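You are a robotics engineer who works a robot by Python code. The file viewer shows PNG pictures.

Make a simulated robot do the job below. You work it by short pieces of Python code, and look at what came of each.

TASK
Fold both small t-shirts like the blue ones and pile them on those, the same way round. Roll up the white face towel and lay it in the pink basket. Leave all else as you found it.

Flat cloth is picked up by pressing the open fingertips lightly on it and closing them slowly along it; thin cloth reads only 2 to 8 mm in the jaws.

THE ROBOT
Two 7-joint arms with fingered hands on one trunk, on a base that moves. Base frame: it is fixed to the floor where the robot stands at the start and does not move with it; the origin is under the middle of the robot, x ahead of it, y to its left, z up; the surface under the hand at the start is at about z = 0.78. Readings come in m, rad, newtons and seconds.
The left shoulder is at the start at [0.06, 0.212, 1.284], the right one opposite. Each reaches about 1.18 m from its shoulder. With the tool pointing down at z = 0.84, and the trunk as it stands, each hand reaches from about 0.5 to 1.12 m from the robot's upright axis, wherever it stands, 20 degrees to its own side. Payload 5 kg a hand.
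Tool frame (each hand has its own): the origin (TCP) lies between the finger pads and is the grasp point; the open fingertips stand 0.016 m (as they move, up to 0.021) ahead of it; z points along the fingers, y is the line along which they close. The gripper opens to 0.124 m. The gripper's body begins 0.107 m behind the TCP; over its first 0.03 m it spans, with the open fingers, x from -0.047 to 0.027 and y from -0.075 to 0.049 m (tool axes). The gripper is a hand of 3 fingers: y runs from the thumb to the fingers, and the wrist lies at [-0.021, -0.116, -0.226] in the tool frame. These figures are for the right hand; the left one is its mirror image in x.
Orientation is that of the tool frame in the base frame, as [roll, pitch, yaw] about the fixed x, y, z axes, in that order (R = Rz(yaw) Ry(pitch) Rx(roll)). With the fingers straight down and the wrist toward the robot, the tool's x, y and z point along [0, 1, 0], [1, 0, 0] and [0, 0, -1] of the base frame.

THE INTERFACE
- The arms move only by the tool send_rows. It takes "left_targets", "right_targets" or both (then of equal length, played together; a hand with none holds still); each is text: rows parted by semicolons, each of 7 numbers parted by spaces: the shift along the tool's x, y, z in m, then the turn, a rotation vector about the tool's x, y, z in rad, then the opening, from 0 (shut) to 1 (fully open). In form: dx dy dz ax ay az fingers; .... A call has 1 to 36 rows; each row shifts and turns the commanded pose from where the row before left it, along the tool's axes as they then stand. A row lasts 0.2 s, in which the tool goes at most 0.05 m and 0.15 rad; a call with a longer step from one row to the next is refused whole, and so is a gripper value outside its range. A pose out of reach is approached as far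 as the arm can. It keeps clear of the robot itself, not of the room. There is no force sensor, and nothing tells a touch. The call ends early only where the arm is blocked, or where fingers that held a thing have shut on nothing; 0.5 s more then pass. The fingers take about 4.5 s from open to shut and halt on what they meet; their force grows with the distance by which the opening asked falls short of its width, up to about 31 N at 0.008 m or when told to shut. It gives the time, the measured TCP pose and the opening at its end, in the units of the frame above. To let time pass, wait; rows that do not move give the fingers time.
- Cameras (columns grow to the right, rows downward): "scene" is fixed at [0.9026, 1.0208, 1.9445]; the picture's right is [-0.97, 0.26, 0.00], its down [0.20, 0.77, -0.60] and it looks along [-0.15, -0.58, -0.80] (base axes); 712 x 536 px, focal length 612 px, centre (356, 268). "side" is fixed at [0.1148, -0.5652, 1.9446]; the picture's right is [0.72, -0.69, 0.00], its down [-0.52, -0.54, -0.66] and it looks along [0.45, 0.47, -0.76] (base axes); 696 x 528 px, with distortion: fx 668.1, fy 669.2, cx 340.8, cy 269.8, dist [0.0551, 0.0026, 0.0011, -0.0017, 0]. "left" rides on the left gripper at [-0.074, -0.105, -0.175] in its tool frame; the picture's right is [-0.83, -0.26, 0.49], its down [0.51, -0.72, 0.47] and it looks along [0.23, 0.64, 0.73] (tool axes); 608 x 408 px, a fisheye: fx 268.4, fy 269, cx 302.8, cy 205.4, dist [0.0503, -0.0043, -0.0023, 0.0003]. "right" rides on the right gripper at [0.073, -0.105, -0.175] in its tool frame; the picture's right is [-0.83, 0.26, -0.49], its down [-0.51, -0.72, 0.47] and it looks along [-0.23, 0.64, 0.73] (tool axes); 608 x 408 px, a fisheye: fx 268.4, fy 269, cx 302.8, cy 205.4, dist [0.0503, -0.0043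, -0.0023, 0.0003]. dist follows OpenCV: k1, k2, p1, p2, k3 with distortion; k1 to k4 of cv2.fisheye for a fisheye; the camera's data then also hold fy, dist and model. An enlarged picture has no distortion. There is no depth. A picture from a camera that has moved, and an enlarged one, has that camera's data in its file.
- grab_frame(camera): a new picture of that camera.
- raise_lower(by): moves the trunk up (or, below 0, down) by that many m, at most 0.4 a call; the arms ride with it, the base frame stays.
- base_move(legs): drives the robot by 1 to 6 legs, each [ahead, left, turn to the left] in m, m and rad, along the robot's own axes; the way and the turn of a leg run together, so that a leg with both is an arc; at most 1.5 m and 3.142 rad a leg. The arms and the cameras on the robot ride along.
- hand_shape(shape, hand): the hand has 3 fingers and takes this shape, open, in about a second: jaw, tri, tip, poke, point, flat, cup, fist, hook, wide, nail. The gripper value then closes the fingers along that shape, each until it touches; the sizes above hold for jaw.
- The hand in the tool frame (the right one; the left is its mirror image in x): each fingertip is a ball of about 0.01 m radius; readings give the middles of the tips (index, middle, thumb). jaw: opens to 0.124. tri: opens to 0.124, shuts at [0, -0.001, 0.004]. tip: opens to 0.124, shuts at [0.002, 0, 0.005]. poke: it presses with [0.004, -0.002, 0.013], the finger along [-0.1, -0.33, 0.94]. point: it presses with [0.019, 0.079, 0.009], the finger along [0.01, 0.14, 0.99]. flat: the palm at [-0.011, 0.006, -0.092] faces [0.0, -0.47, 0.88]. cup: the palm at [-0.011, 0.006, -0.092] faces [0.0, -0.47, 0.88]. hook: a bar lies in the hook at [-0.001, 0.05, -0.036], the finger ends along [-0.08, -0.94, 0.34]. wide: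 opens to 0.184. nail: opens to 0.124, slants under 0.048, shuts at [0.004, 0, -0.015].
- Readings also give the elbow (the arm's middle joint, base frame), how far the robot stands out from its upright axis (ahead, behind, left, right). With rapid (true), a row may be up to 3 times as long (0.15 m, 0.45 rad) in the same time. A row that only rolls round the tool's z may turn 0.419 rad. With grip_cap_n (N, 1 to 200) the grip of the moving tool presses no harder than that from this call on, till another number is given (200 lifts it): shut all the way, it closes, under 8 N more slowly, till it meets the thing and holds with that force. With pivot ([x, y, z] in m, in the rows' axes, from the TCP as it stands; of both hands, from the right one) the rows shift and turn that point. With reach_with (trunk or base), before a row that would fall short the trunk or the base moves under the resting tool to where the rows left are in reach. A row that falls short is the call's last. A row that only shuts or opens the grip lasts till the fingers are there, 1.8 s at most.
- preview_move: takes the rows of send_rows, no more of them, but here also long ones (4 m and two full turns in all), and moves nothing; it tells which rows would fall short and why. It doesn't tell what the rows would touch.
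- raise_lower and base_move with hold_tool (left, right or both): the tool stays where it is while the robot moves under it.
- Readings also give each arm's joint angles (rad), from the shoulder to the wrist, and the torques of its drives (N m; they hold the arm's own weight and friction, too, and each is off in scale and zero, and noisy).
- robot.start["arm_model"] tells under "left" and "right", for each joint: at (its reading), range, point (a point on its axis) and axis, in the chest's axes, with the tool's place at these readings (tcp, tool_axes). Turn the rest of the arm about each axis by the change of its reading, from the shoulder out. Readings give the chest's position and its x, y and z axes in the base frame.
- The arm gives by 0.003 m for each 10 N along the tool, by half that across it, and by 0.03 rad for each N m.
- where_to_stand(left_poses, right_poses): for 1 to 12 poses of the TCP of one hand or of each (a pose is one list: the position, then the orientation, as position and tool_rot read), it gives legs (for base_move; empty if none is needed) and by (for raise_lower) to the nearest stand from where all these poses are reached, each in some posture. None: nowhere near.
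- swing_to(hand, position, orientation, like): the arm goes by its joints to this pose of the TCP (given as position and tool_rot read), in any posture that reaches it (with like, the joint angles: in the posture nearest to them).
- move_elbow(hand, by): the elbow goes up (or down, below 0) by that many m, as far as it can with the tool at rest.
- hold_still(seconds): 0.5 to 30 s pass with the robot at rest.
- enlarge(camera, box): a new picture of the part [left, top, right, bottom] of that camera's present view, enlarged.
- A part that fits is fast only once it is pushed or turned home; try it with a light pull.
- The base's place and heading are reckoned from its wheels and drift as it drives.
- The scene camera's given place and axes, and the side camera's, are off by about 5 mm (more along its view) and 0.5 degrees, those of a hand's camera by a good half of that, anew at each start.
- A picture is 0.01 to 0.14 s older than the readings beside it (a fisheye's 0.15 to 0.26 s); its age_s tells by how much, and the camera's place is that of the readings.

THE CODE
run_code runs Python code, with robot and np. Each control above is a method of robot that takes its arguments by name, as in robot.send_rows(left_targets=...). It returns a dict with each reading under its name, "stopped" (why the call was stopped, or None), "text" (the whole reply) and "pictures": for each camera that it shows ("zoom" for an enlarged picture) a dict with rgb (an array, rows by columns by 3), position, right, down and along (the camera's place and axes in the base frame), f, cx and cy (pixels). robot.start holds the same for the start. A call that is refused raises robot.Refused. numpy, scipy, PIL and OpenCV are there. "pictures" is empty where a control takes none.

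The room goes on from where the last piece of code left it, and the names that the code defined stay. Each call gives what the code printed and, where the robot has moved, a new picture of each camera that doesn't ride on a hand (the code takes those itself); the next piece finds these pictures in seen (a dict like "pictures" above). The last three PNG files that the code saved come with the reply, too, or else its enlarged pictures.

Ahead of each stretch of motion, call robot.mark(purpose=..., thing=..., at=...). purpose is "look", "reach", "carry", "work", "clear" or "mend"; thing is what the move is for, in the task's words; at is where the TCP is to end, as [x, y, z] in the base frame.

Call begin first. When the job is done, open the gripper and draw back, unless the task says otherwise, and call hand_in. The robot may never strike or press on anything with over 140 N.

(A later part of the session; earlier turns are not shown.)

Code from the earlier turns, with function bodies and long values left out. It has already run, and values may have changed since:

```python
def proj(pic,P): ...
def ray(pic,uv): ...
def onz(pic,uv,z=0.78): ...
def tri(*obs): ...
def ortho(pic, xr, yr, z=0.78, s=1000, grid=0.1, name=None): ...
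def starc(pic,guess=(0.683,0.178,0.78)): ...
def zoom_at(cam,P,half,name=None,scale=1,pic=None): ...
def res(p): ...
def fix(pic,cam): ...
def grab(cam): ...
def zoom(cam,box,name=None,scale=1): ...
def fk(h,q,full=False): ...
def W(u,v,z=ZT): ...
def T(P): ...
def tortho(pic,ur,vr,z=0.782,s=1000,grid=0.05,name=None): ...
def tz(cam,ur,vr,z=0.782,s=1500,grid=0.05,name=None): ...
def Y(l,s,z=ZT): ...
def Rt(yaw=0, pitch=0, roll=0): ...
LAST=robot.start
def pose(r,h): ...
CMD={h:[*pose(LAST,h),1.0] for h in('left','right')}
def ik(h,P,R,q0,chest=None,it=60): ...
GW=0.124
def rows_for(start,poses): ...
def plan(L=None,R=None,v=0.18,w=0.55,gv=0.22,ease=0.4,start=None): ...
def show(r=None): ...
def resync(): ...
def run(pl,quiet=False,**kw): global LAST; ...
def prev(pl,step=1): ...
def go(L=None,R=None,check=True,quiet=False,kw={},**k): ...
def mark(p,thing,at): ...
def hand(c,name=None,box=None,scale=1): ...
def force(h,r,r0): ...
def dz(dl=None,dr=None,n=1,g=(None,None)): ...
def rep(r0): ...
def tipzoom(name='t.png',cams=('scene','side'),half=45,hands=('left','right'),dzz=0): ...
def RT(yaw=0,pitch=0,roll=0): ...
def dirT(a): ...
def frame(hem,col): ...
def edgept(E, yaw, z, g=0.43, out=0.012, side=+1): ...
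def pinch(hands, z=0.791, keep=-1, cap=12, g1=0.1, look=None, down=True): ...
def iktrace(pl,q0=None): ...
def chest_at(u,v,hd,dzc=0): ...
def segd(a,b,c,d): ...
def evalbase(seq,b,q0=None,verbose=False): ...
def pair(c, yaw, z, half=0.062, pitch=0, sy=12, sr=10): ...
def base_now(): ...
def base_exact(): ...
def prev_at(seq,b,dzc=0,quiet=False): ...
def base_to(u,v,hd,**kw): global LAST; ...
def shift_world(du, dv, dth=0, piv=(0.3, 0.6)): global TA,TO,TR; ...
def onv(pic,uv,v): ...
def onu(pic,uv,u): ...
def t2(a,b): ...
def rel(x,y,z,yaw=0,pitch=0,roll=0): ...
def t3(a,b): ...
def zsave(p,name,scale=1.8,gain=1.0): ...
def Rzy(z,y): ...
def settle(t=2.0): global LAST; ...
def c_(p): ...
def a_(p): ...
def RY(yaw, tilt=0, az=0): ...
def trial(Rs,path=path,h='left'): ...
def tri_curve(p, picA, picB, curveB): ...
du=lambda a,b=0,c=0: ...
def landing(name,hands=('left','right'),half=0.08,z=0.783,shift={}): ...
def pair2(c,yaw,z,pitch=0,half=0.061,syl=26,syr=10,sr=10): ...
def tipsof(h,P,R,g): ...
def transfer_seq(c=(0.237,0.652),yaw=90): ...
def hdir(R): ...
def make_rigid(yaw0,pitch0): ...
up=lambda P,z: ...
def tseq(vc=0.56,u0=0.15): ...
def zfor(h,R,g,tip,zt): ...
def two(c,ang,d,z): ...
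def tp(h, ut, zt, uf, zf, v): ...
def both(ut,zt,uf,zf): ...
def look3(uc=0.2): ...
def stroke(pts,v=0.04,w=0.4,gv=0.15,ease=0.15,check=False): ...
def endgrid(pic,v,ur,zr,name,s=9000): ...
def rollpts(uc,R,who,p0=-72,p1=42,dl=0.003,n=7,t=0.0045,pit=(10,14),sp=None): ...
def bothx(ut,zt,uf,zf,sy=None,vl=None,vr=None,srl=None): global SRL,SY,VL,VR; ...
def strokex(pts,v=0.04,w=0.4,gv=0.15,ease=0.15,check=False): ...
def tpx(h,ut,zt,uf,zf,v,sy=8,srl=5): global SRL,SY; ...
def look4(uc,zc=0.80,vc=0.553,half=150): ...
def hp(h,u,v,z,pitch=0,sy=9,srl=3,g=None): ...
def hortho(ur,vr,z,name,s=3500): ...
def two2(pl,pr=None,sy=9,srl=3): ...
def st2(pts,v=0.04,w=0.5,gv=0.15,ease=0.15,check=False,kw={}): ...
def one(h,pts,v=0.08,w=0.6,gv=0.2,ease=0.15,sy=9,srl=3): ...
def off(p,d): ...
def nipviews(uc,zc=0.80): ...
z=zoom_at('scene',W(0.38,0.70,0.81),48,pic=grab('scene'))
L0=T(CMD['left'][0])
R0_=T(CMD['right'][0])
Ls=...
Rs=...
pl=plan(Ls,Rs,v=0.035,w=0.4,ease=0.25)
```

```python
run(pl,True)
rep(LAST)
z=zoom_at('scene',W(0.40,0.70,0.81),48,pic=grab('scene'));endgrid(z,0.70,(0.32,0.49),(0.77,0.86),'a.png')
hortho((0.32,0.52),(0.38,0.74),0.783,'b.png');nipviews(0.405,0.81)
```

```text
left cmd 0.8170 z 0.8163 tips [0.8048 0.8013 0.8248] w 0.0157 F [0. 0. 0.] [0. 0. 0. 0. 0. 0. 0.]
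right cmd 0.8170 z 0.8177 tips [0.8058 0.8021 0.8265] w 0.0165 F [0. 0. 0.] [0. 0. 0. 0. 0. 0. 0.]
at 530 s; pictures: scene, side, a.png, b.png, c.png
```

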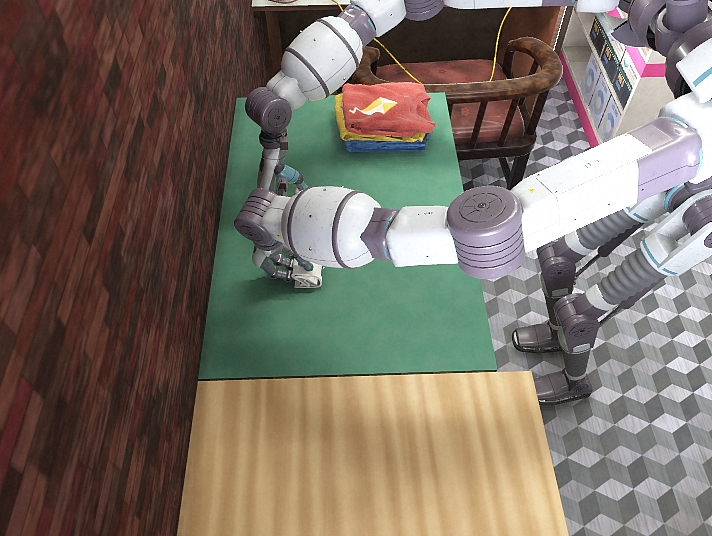

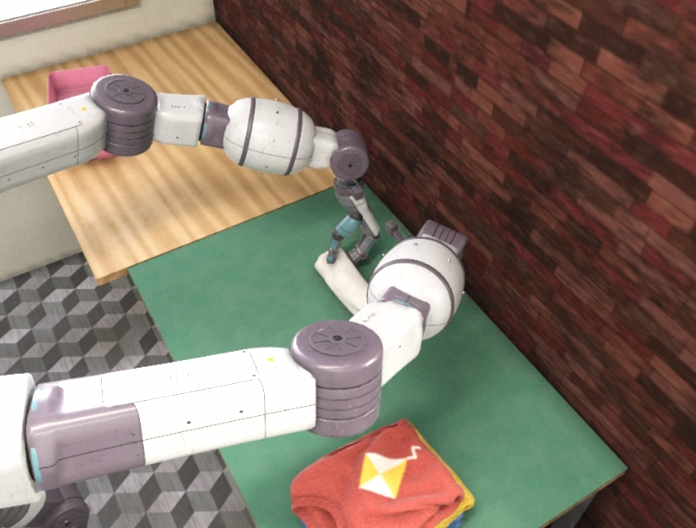

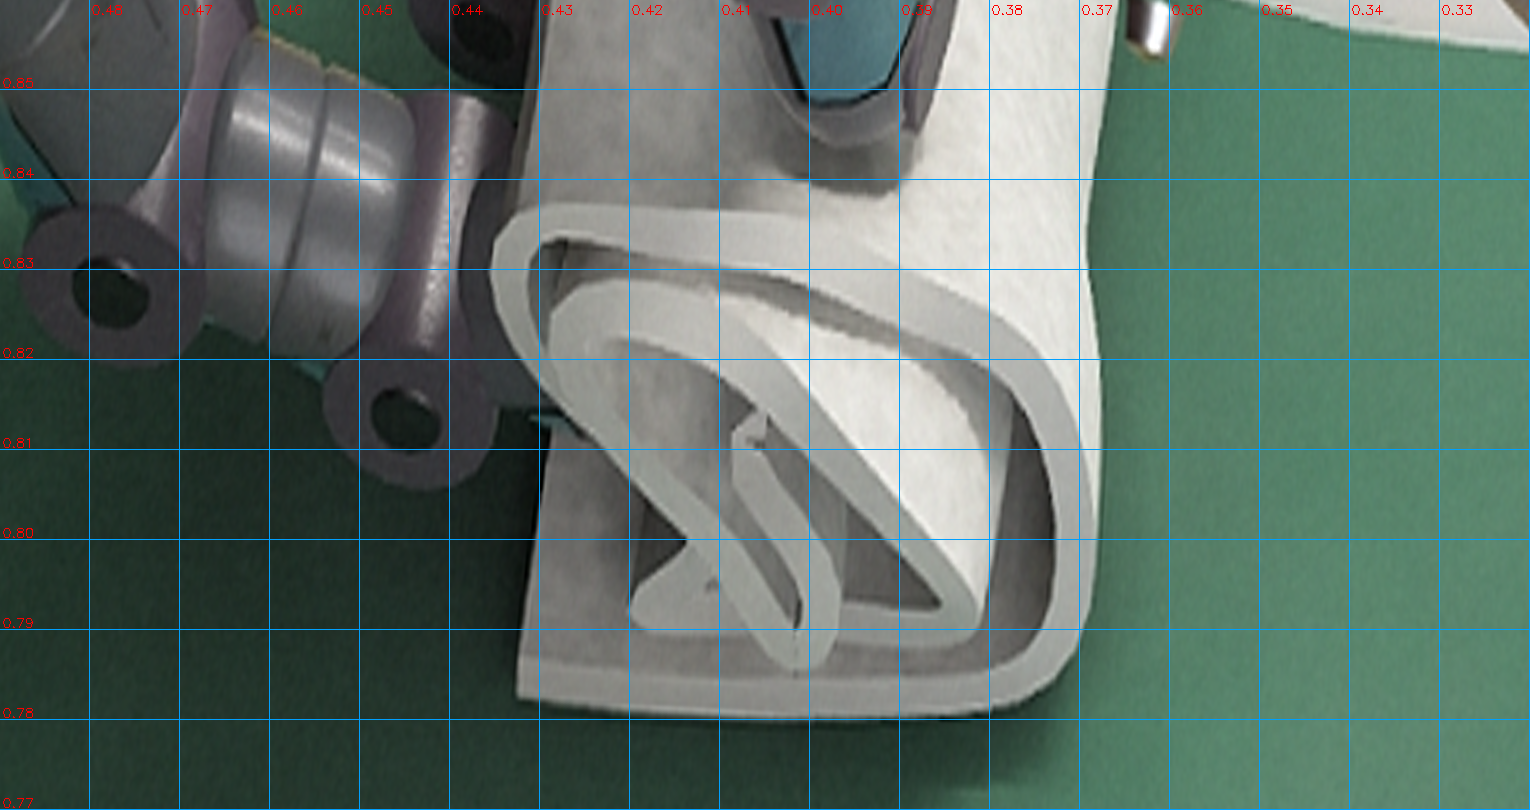

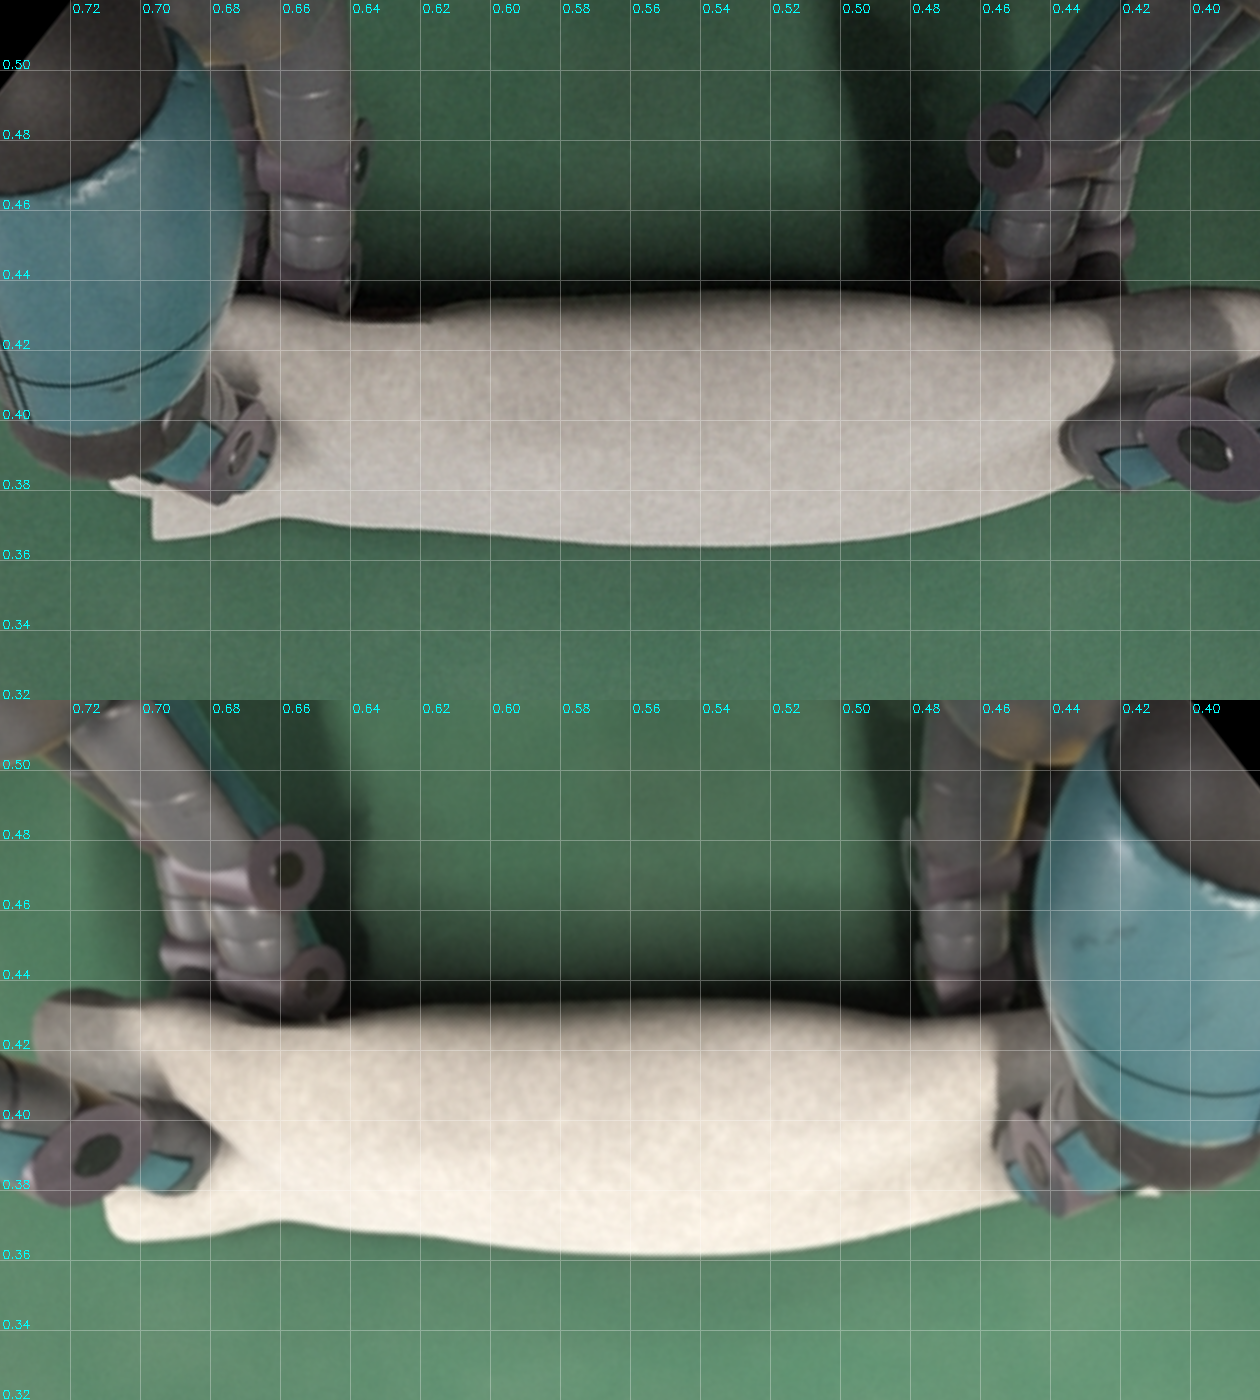

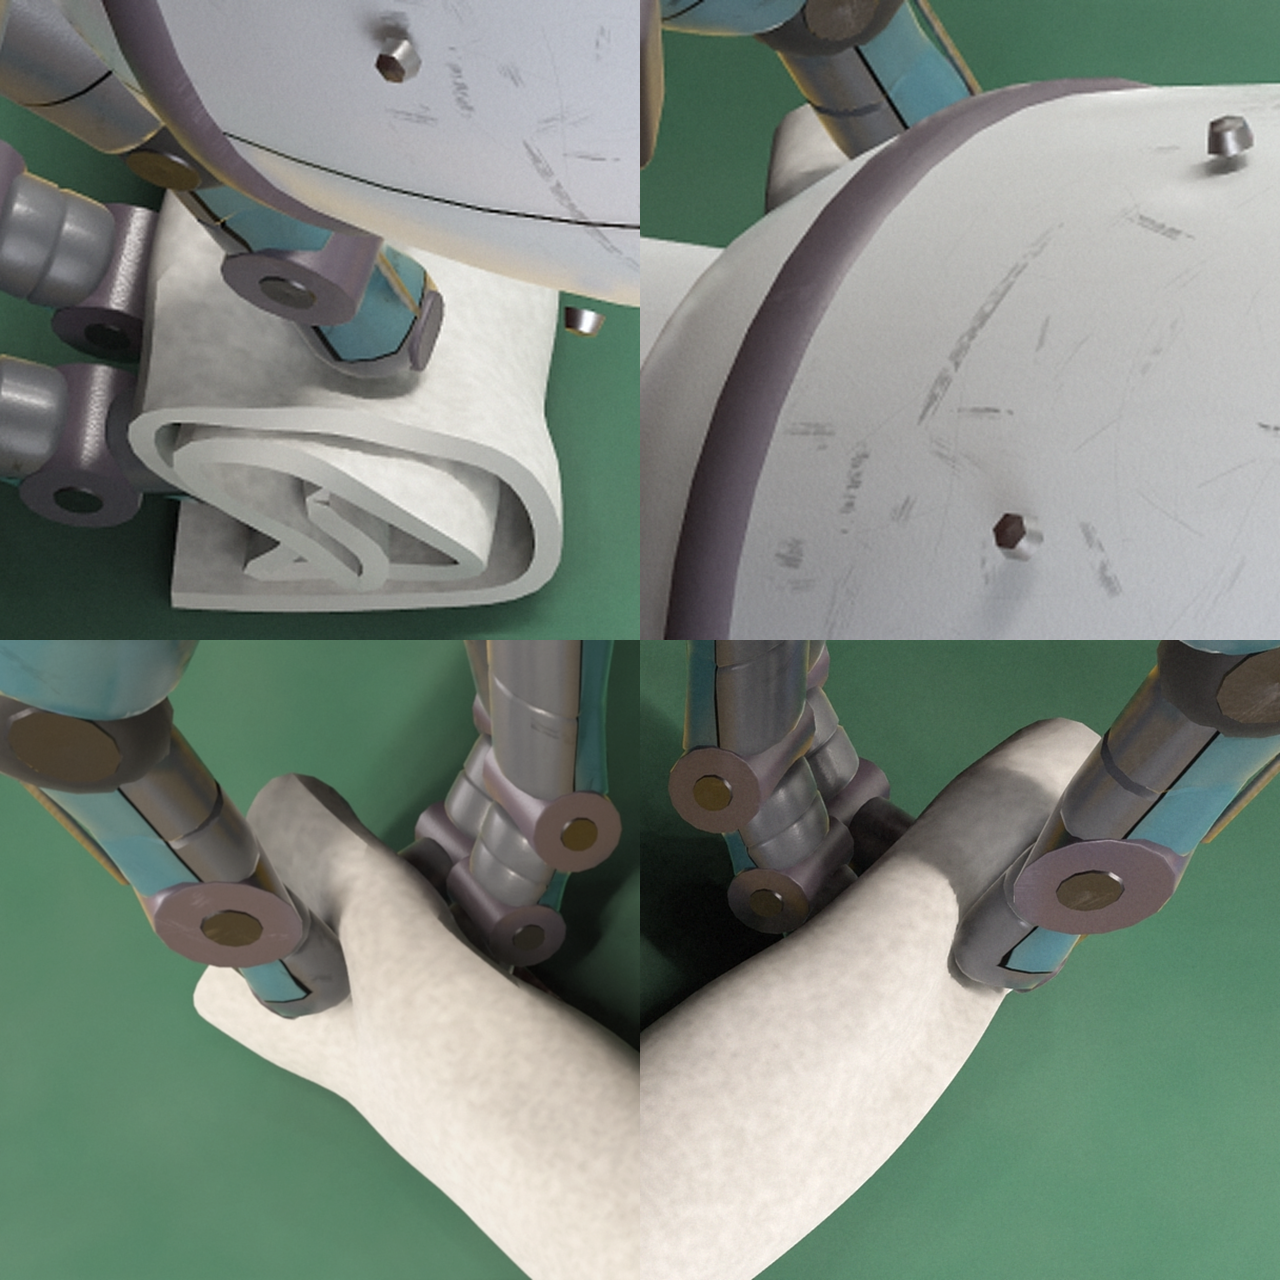

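```python
for h in CMD: print(h,tipsof(h,*CMD[h][:2],LAST[h+'_grip_width']/GW).round(3))
mark('work','roll up the white face towel',W(0.455,0.56,0.822))
st2([(0.409,0.825,0.444,0.802),((0.420,0.822,0.470,0.805),(0.418,0.822,0.470,0.805)),((0.427,0.820,0.488,0.816),(0.423,0.820,0.488,0.816))],v=0.05,w=0.5,gv=0.15)
rep(LAST)
z=zoom_at('scene',W(0.43,0.70,0.80),48,pic=grab('scene'));endgrid(z,0.70,(0.34,0.51),(0.76,0.85),'a.png')
hortho((0.33,0.53),(0.38,0.74),0.795,'b.png');nipviews(0.43)
```

```text
left [[0.427 0.651 0.803]
 [0.43  0.674 0.799]
 [0.401 0.667 0.826]]
right [[0.427 0.467 0.803]
 [0.43  0.444 0.799]
 [0.401 0.451 0.826]]
left cmd 0.8235 z 0.8227 tips [0.8176 0.8158 0.8201] w 0.04 F [0. 0. 0.] [0. 0. 0. 0. 0. 0. 0.]
right cmd 0.8225 z 0.8232 tips [0.8171 0.8164 0.8208] w 0.044 F [0. 0. 0.] [0. 0. 0. 0. 0. 0. 0.]
at 533 s; pictures: scene, side, a.png, b.png, c.png
```

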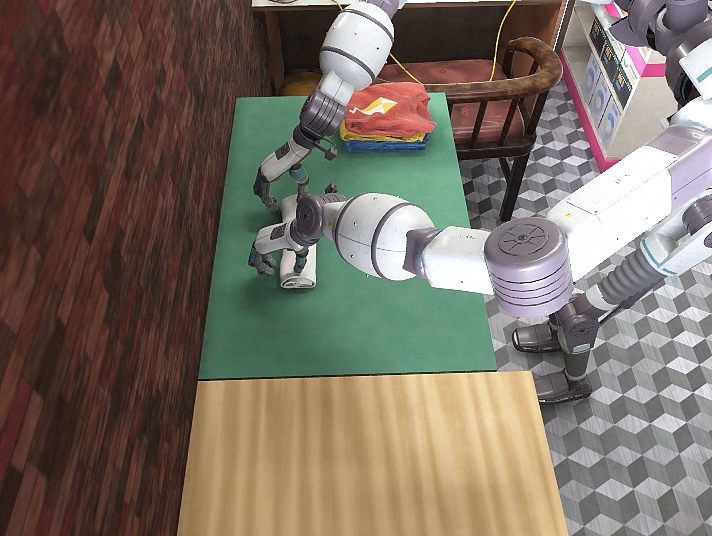

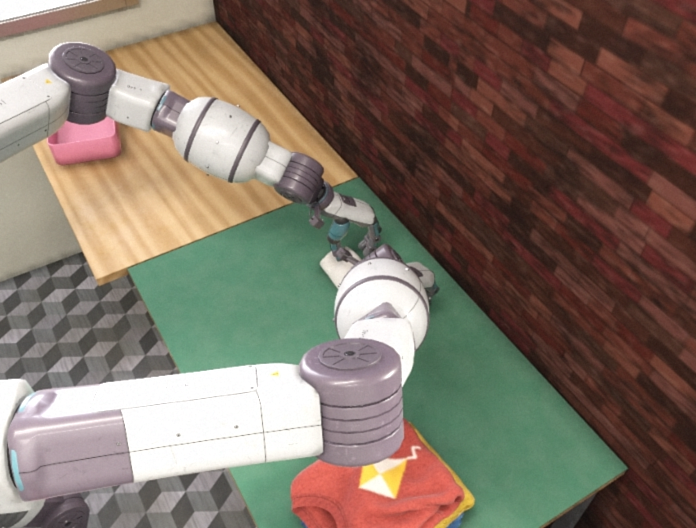

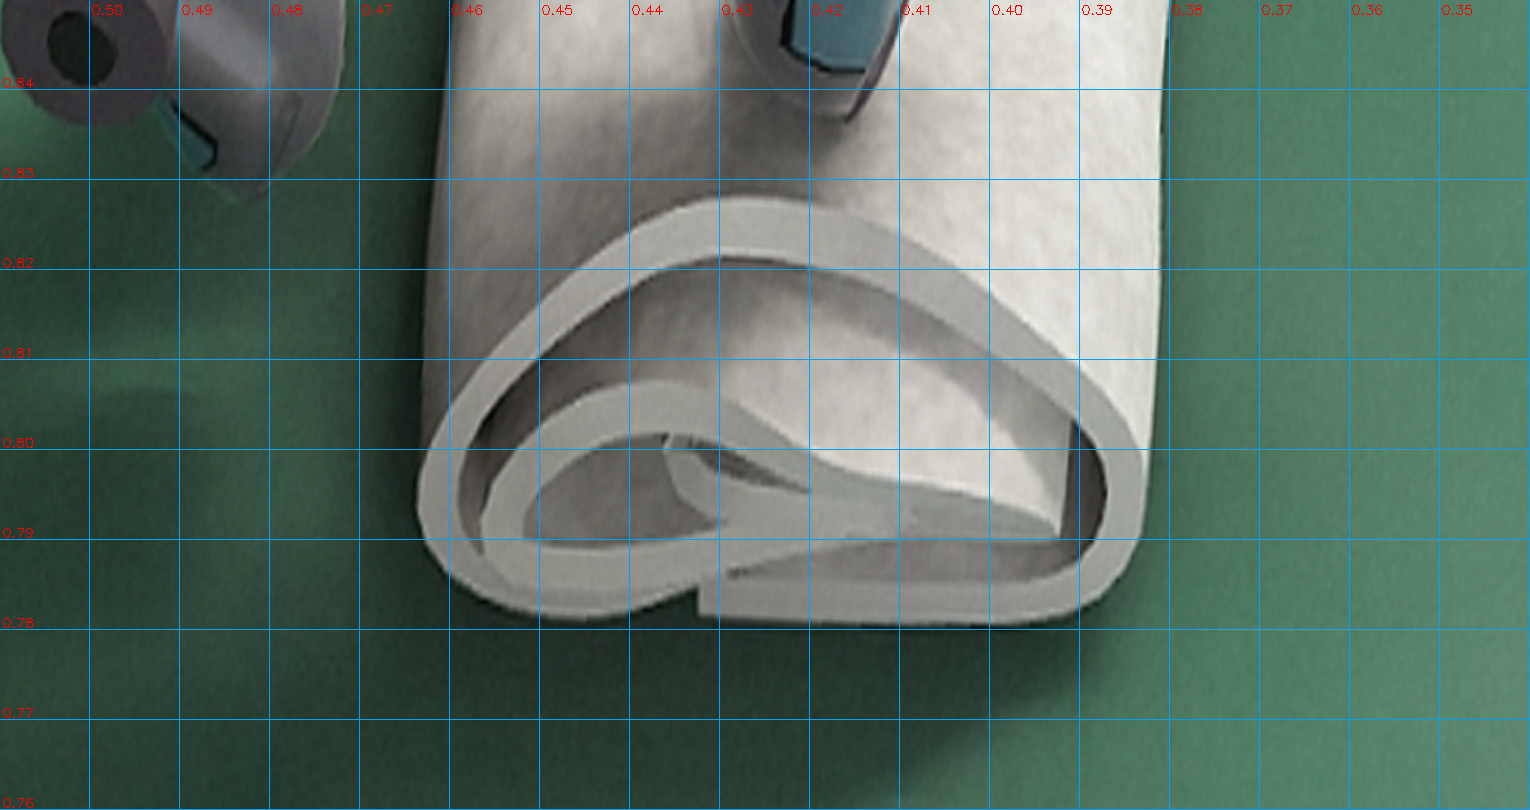

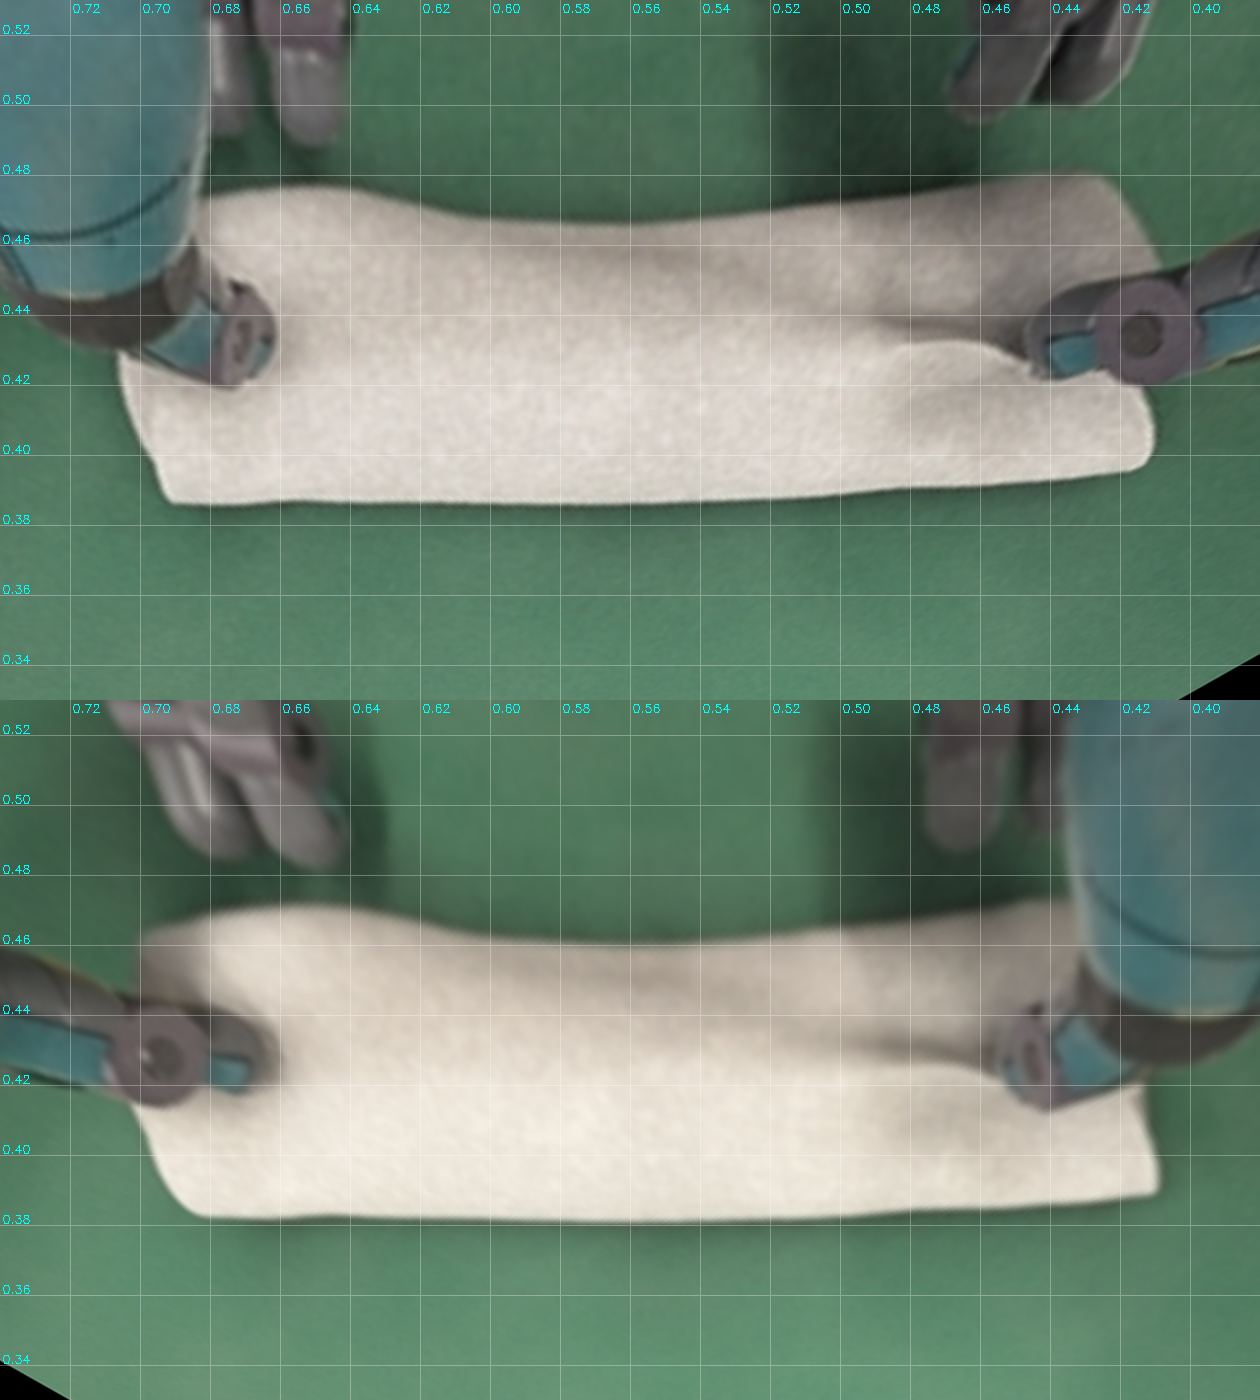

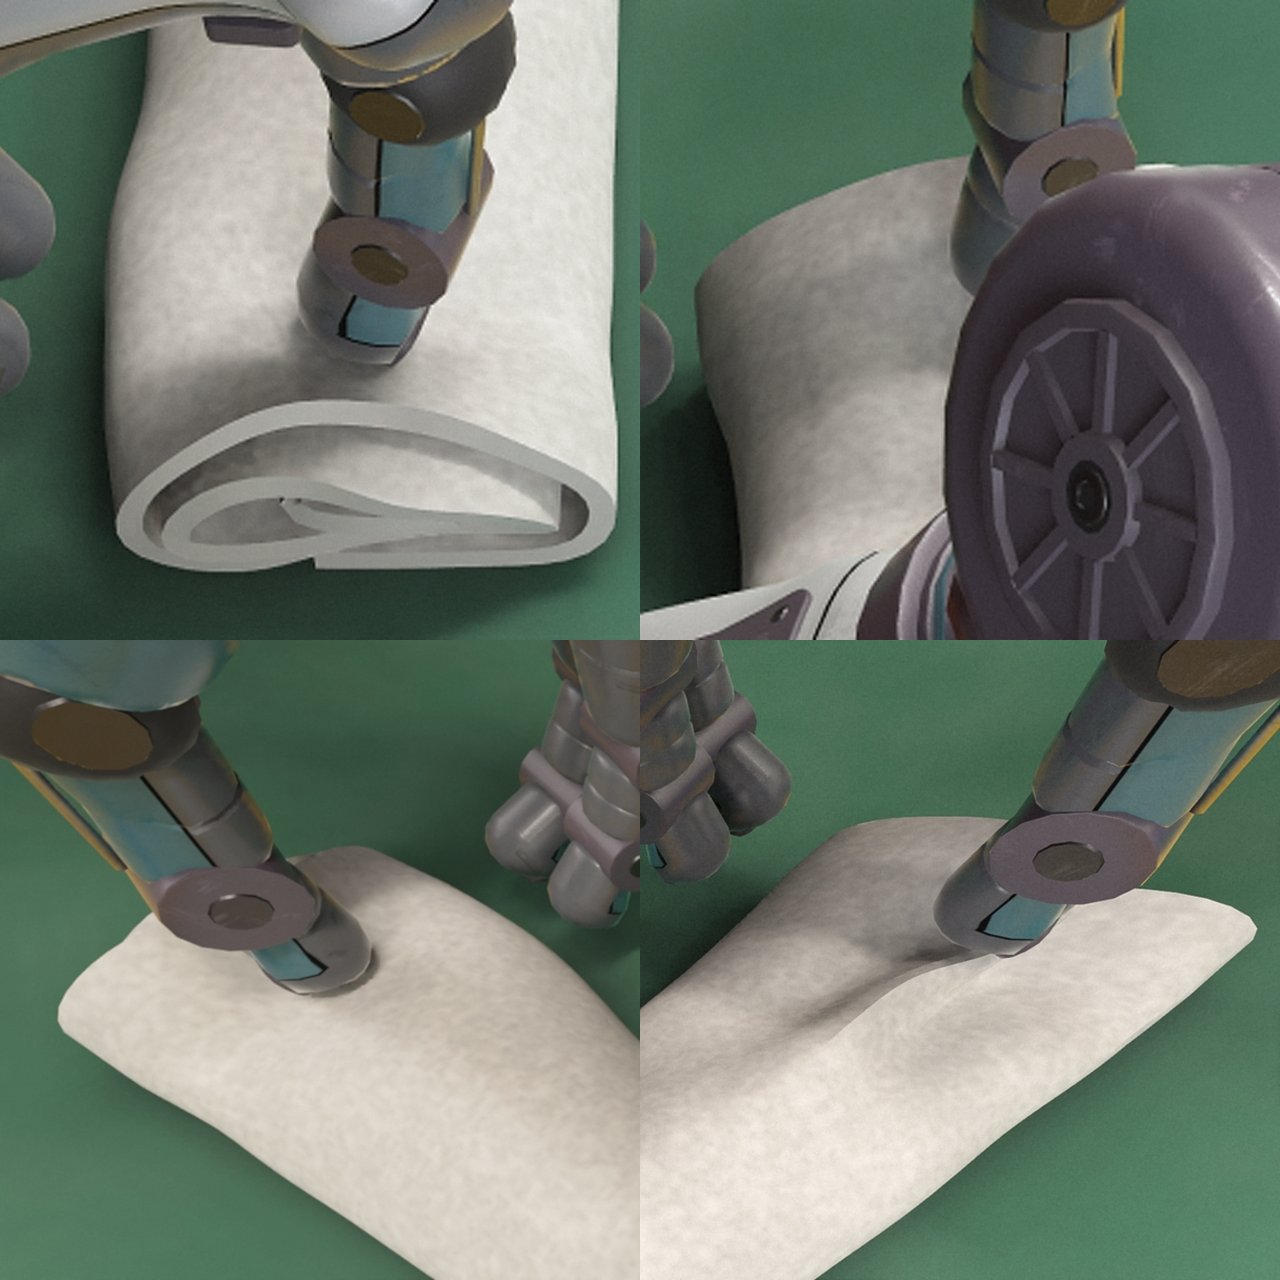

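```python
mark('reach','the rolled white face towel',W(0.423,0.56,0.795))
way=[((0.426,0.835,0.488,0.824),0.0),((0.398,0.840,0.487,0.826),0.45),((0.364,0.822,0.486,0.815),0.9),((0.362,0.806,0.486,0.804),1.0)]
Ls=[tpx('left',*p,0.662-0.022*s,9+2*s,3+s) for p,s in way]
Rs=[tpx('right',p[0]+0.002*s-0.003*(1-s),p[1],p[2]+0.002*s,p[3],0.456+0.022*s,9+2*s,3+s) for p,s in way]
VL,VR=0.640,0.478
go(Ls,Rs,v=0.07,w=0.5,gv=0.22,ease=0.2,quiet=True)
rep(LAST)
z=zoom_at('scene',W(0.42,0.70,0.80),48,pic=grab('scene'));endgrid(z,0.70,(0.335,0.505),(0.76,0.85),'a.png')
hortho((0.33,0.53),(0.38,0.74),0.793,'b.png')
z=zoom_at('side',W(0.10,1.50,0.83),70,pic=grab('side'));zsave(z,'c.png',1.8);ZB=z
```

```text
15 rows; every row is in reach
left cmd 0.8106 z 0.8091 tips [0.8036 0.8033 0.8042] w 0.1064 F [0. 0. 0.] [0. 0. 0. 0. 0. 0. 0.]
right cmd 0.8096 z 0.8096 tips [0.8055 0.8037 0.805 ] w 0.1064 F [0. 0. 0.] [0. 0. 0. 0. 0. 0. 0.]
at 536 s; pictures: scene, side, a.png, b.png, c.png
```

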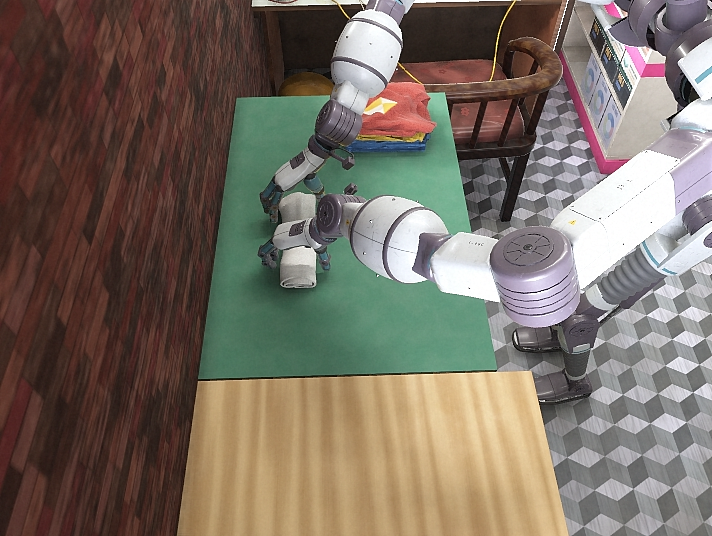

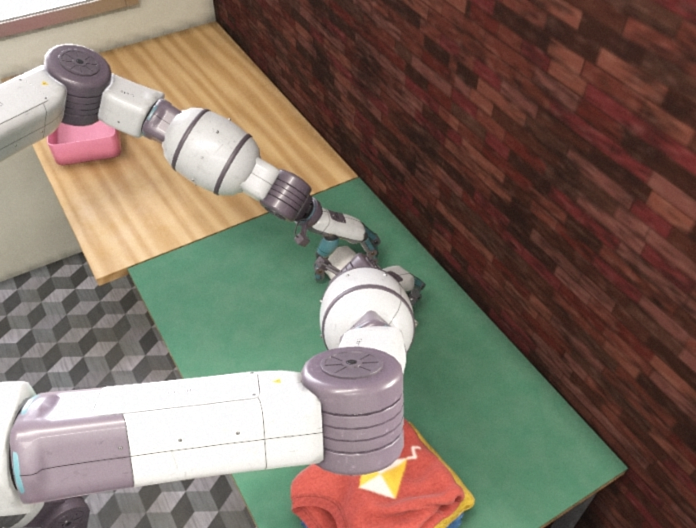

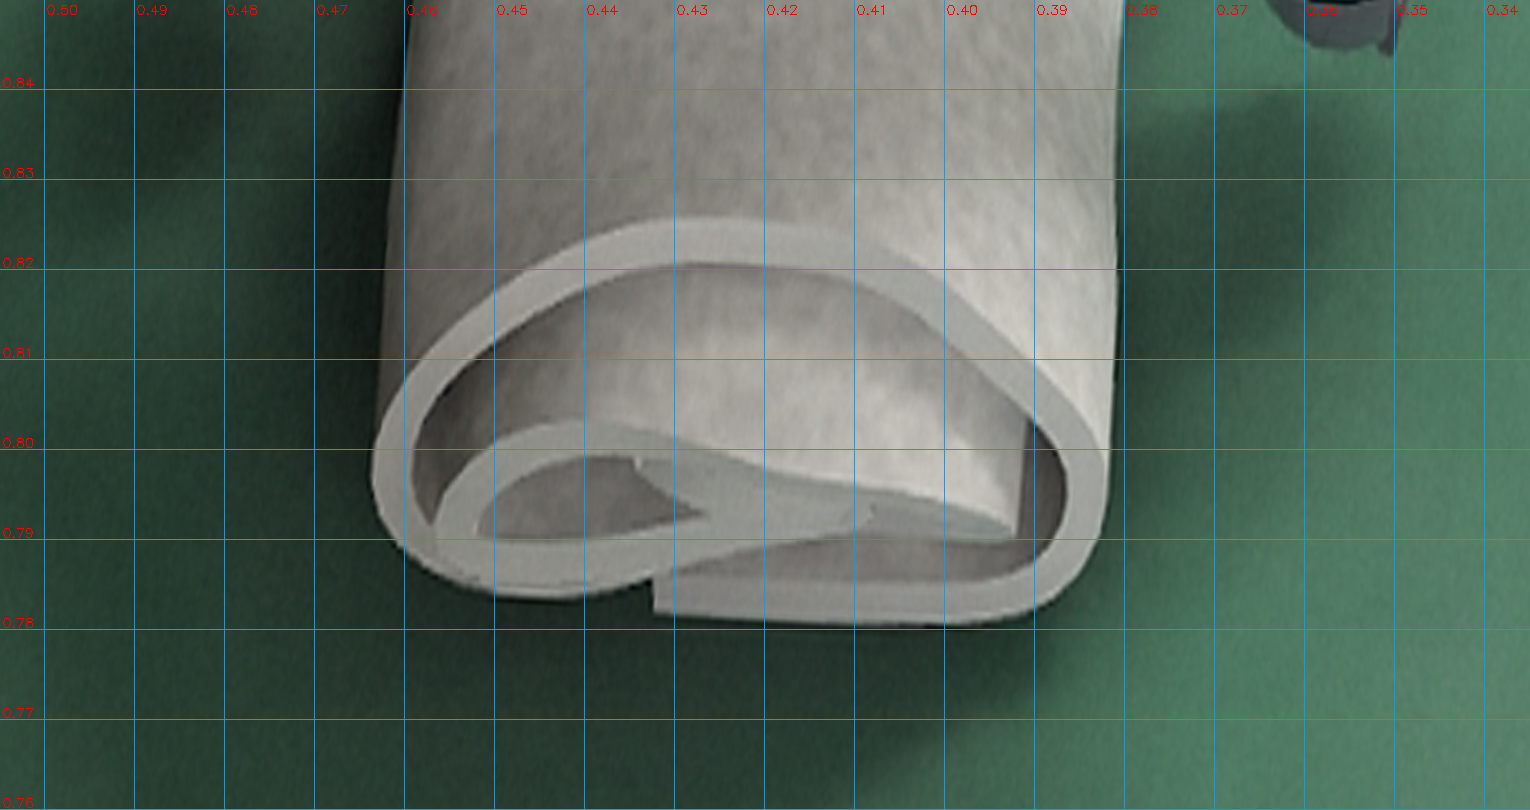

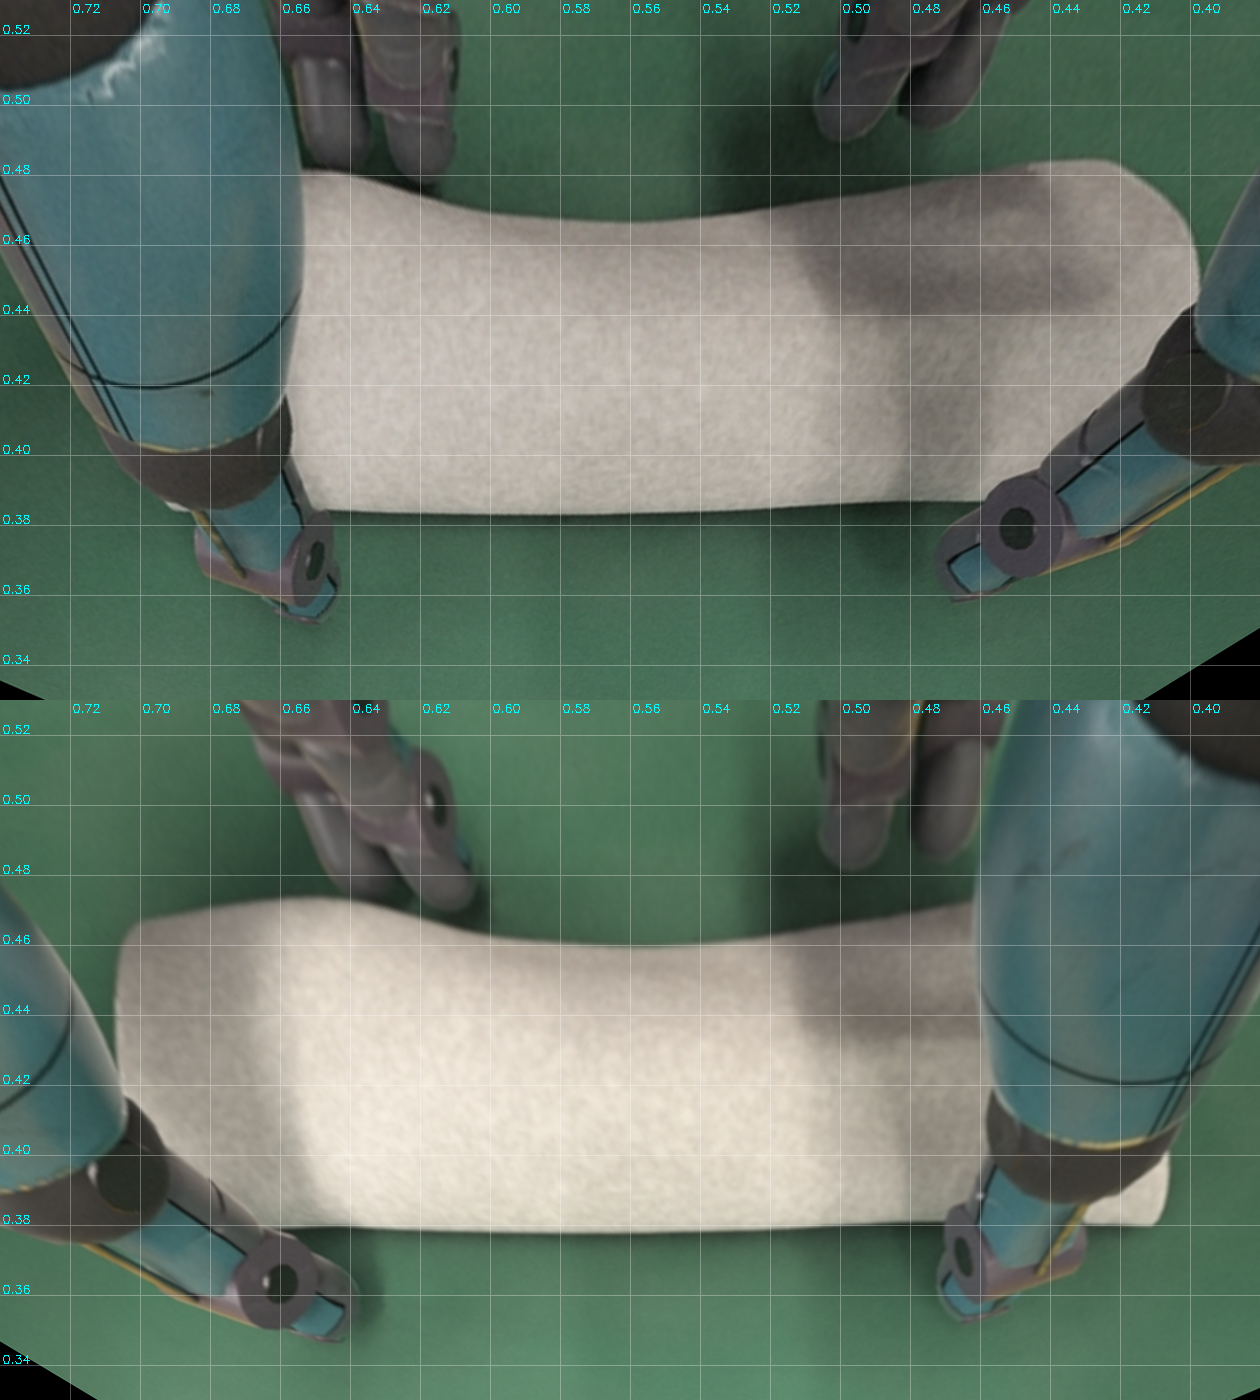

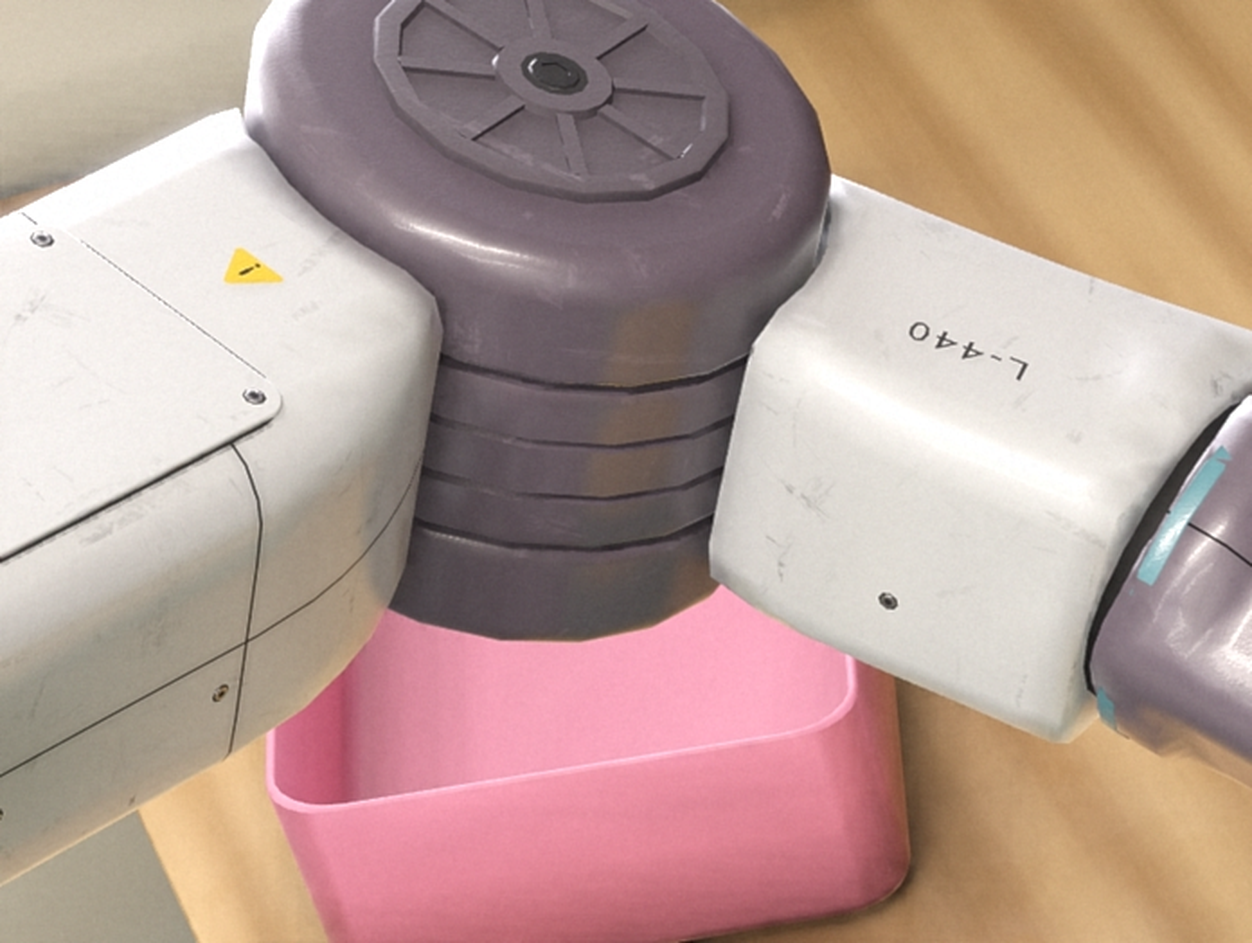

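```python
st2([((0.366,0.790,0.487,0.791),(0.368,0.790,0.488,0.791),11,4),
     ((0.385,0.789,0.468,0.790),(0.387,0.789,0.469,0.790),11,4),
     ((0.398,0.793,0.455,0.794),(0.399,0.793,0.456,0.794),11,4)],v=0.03,w=0.4,gv=0.2)
rep(LAST)
z=zoom_at('scene',W(0.42,0.70,0.81),48,pic=grab('scene'));endgrid(z,0.70,(0.335,0.505),(0.77,0.86),'a.png')
hortho((0.33,0.53),(0.38,0.74),0.80,'b.png');nipviews(0.427,0.805)
```

```text
left cmd 0.7990 z 0.7978 tips [0.7952 0.7944 0.7942] w 0.0359 F [0. 0. 0.] [0. 0. 0. 0. 0. 0. 0.]
right cmd 0.7980 z 0.7980 tips [0.796  0.7938 0.7937] w 0.0321 F [0. 0. 0.] [0. 0. 0. 0. 0. 0. 0.]
at 540 s; pictures: scene, side, a.png, b.png, c.png
```

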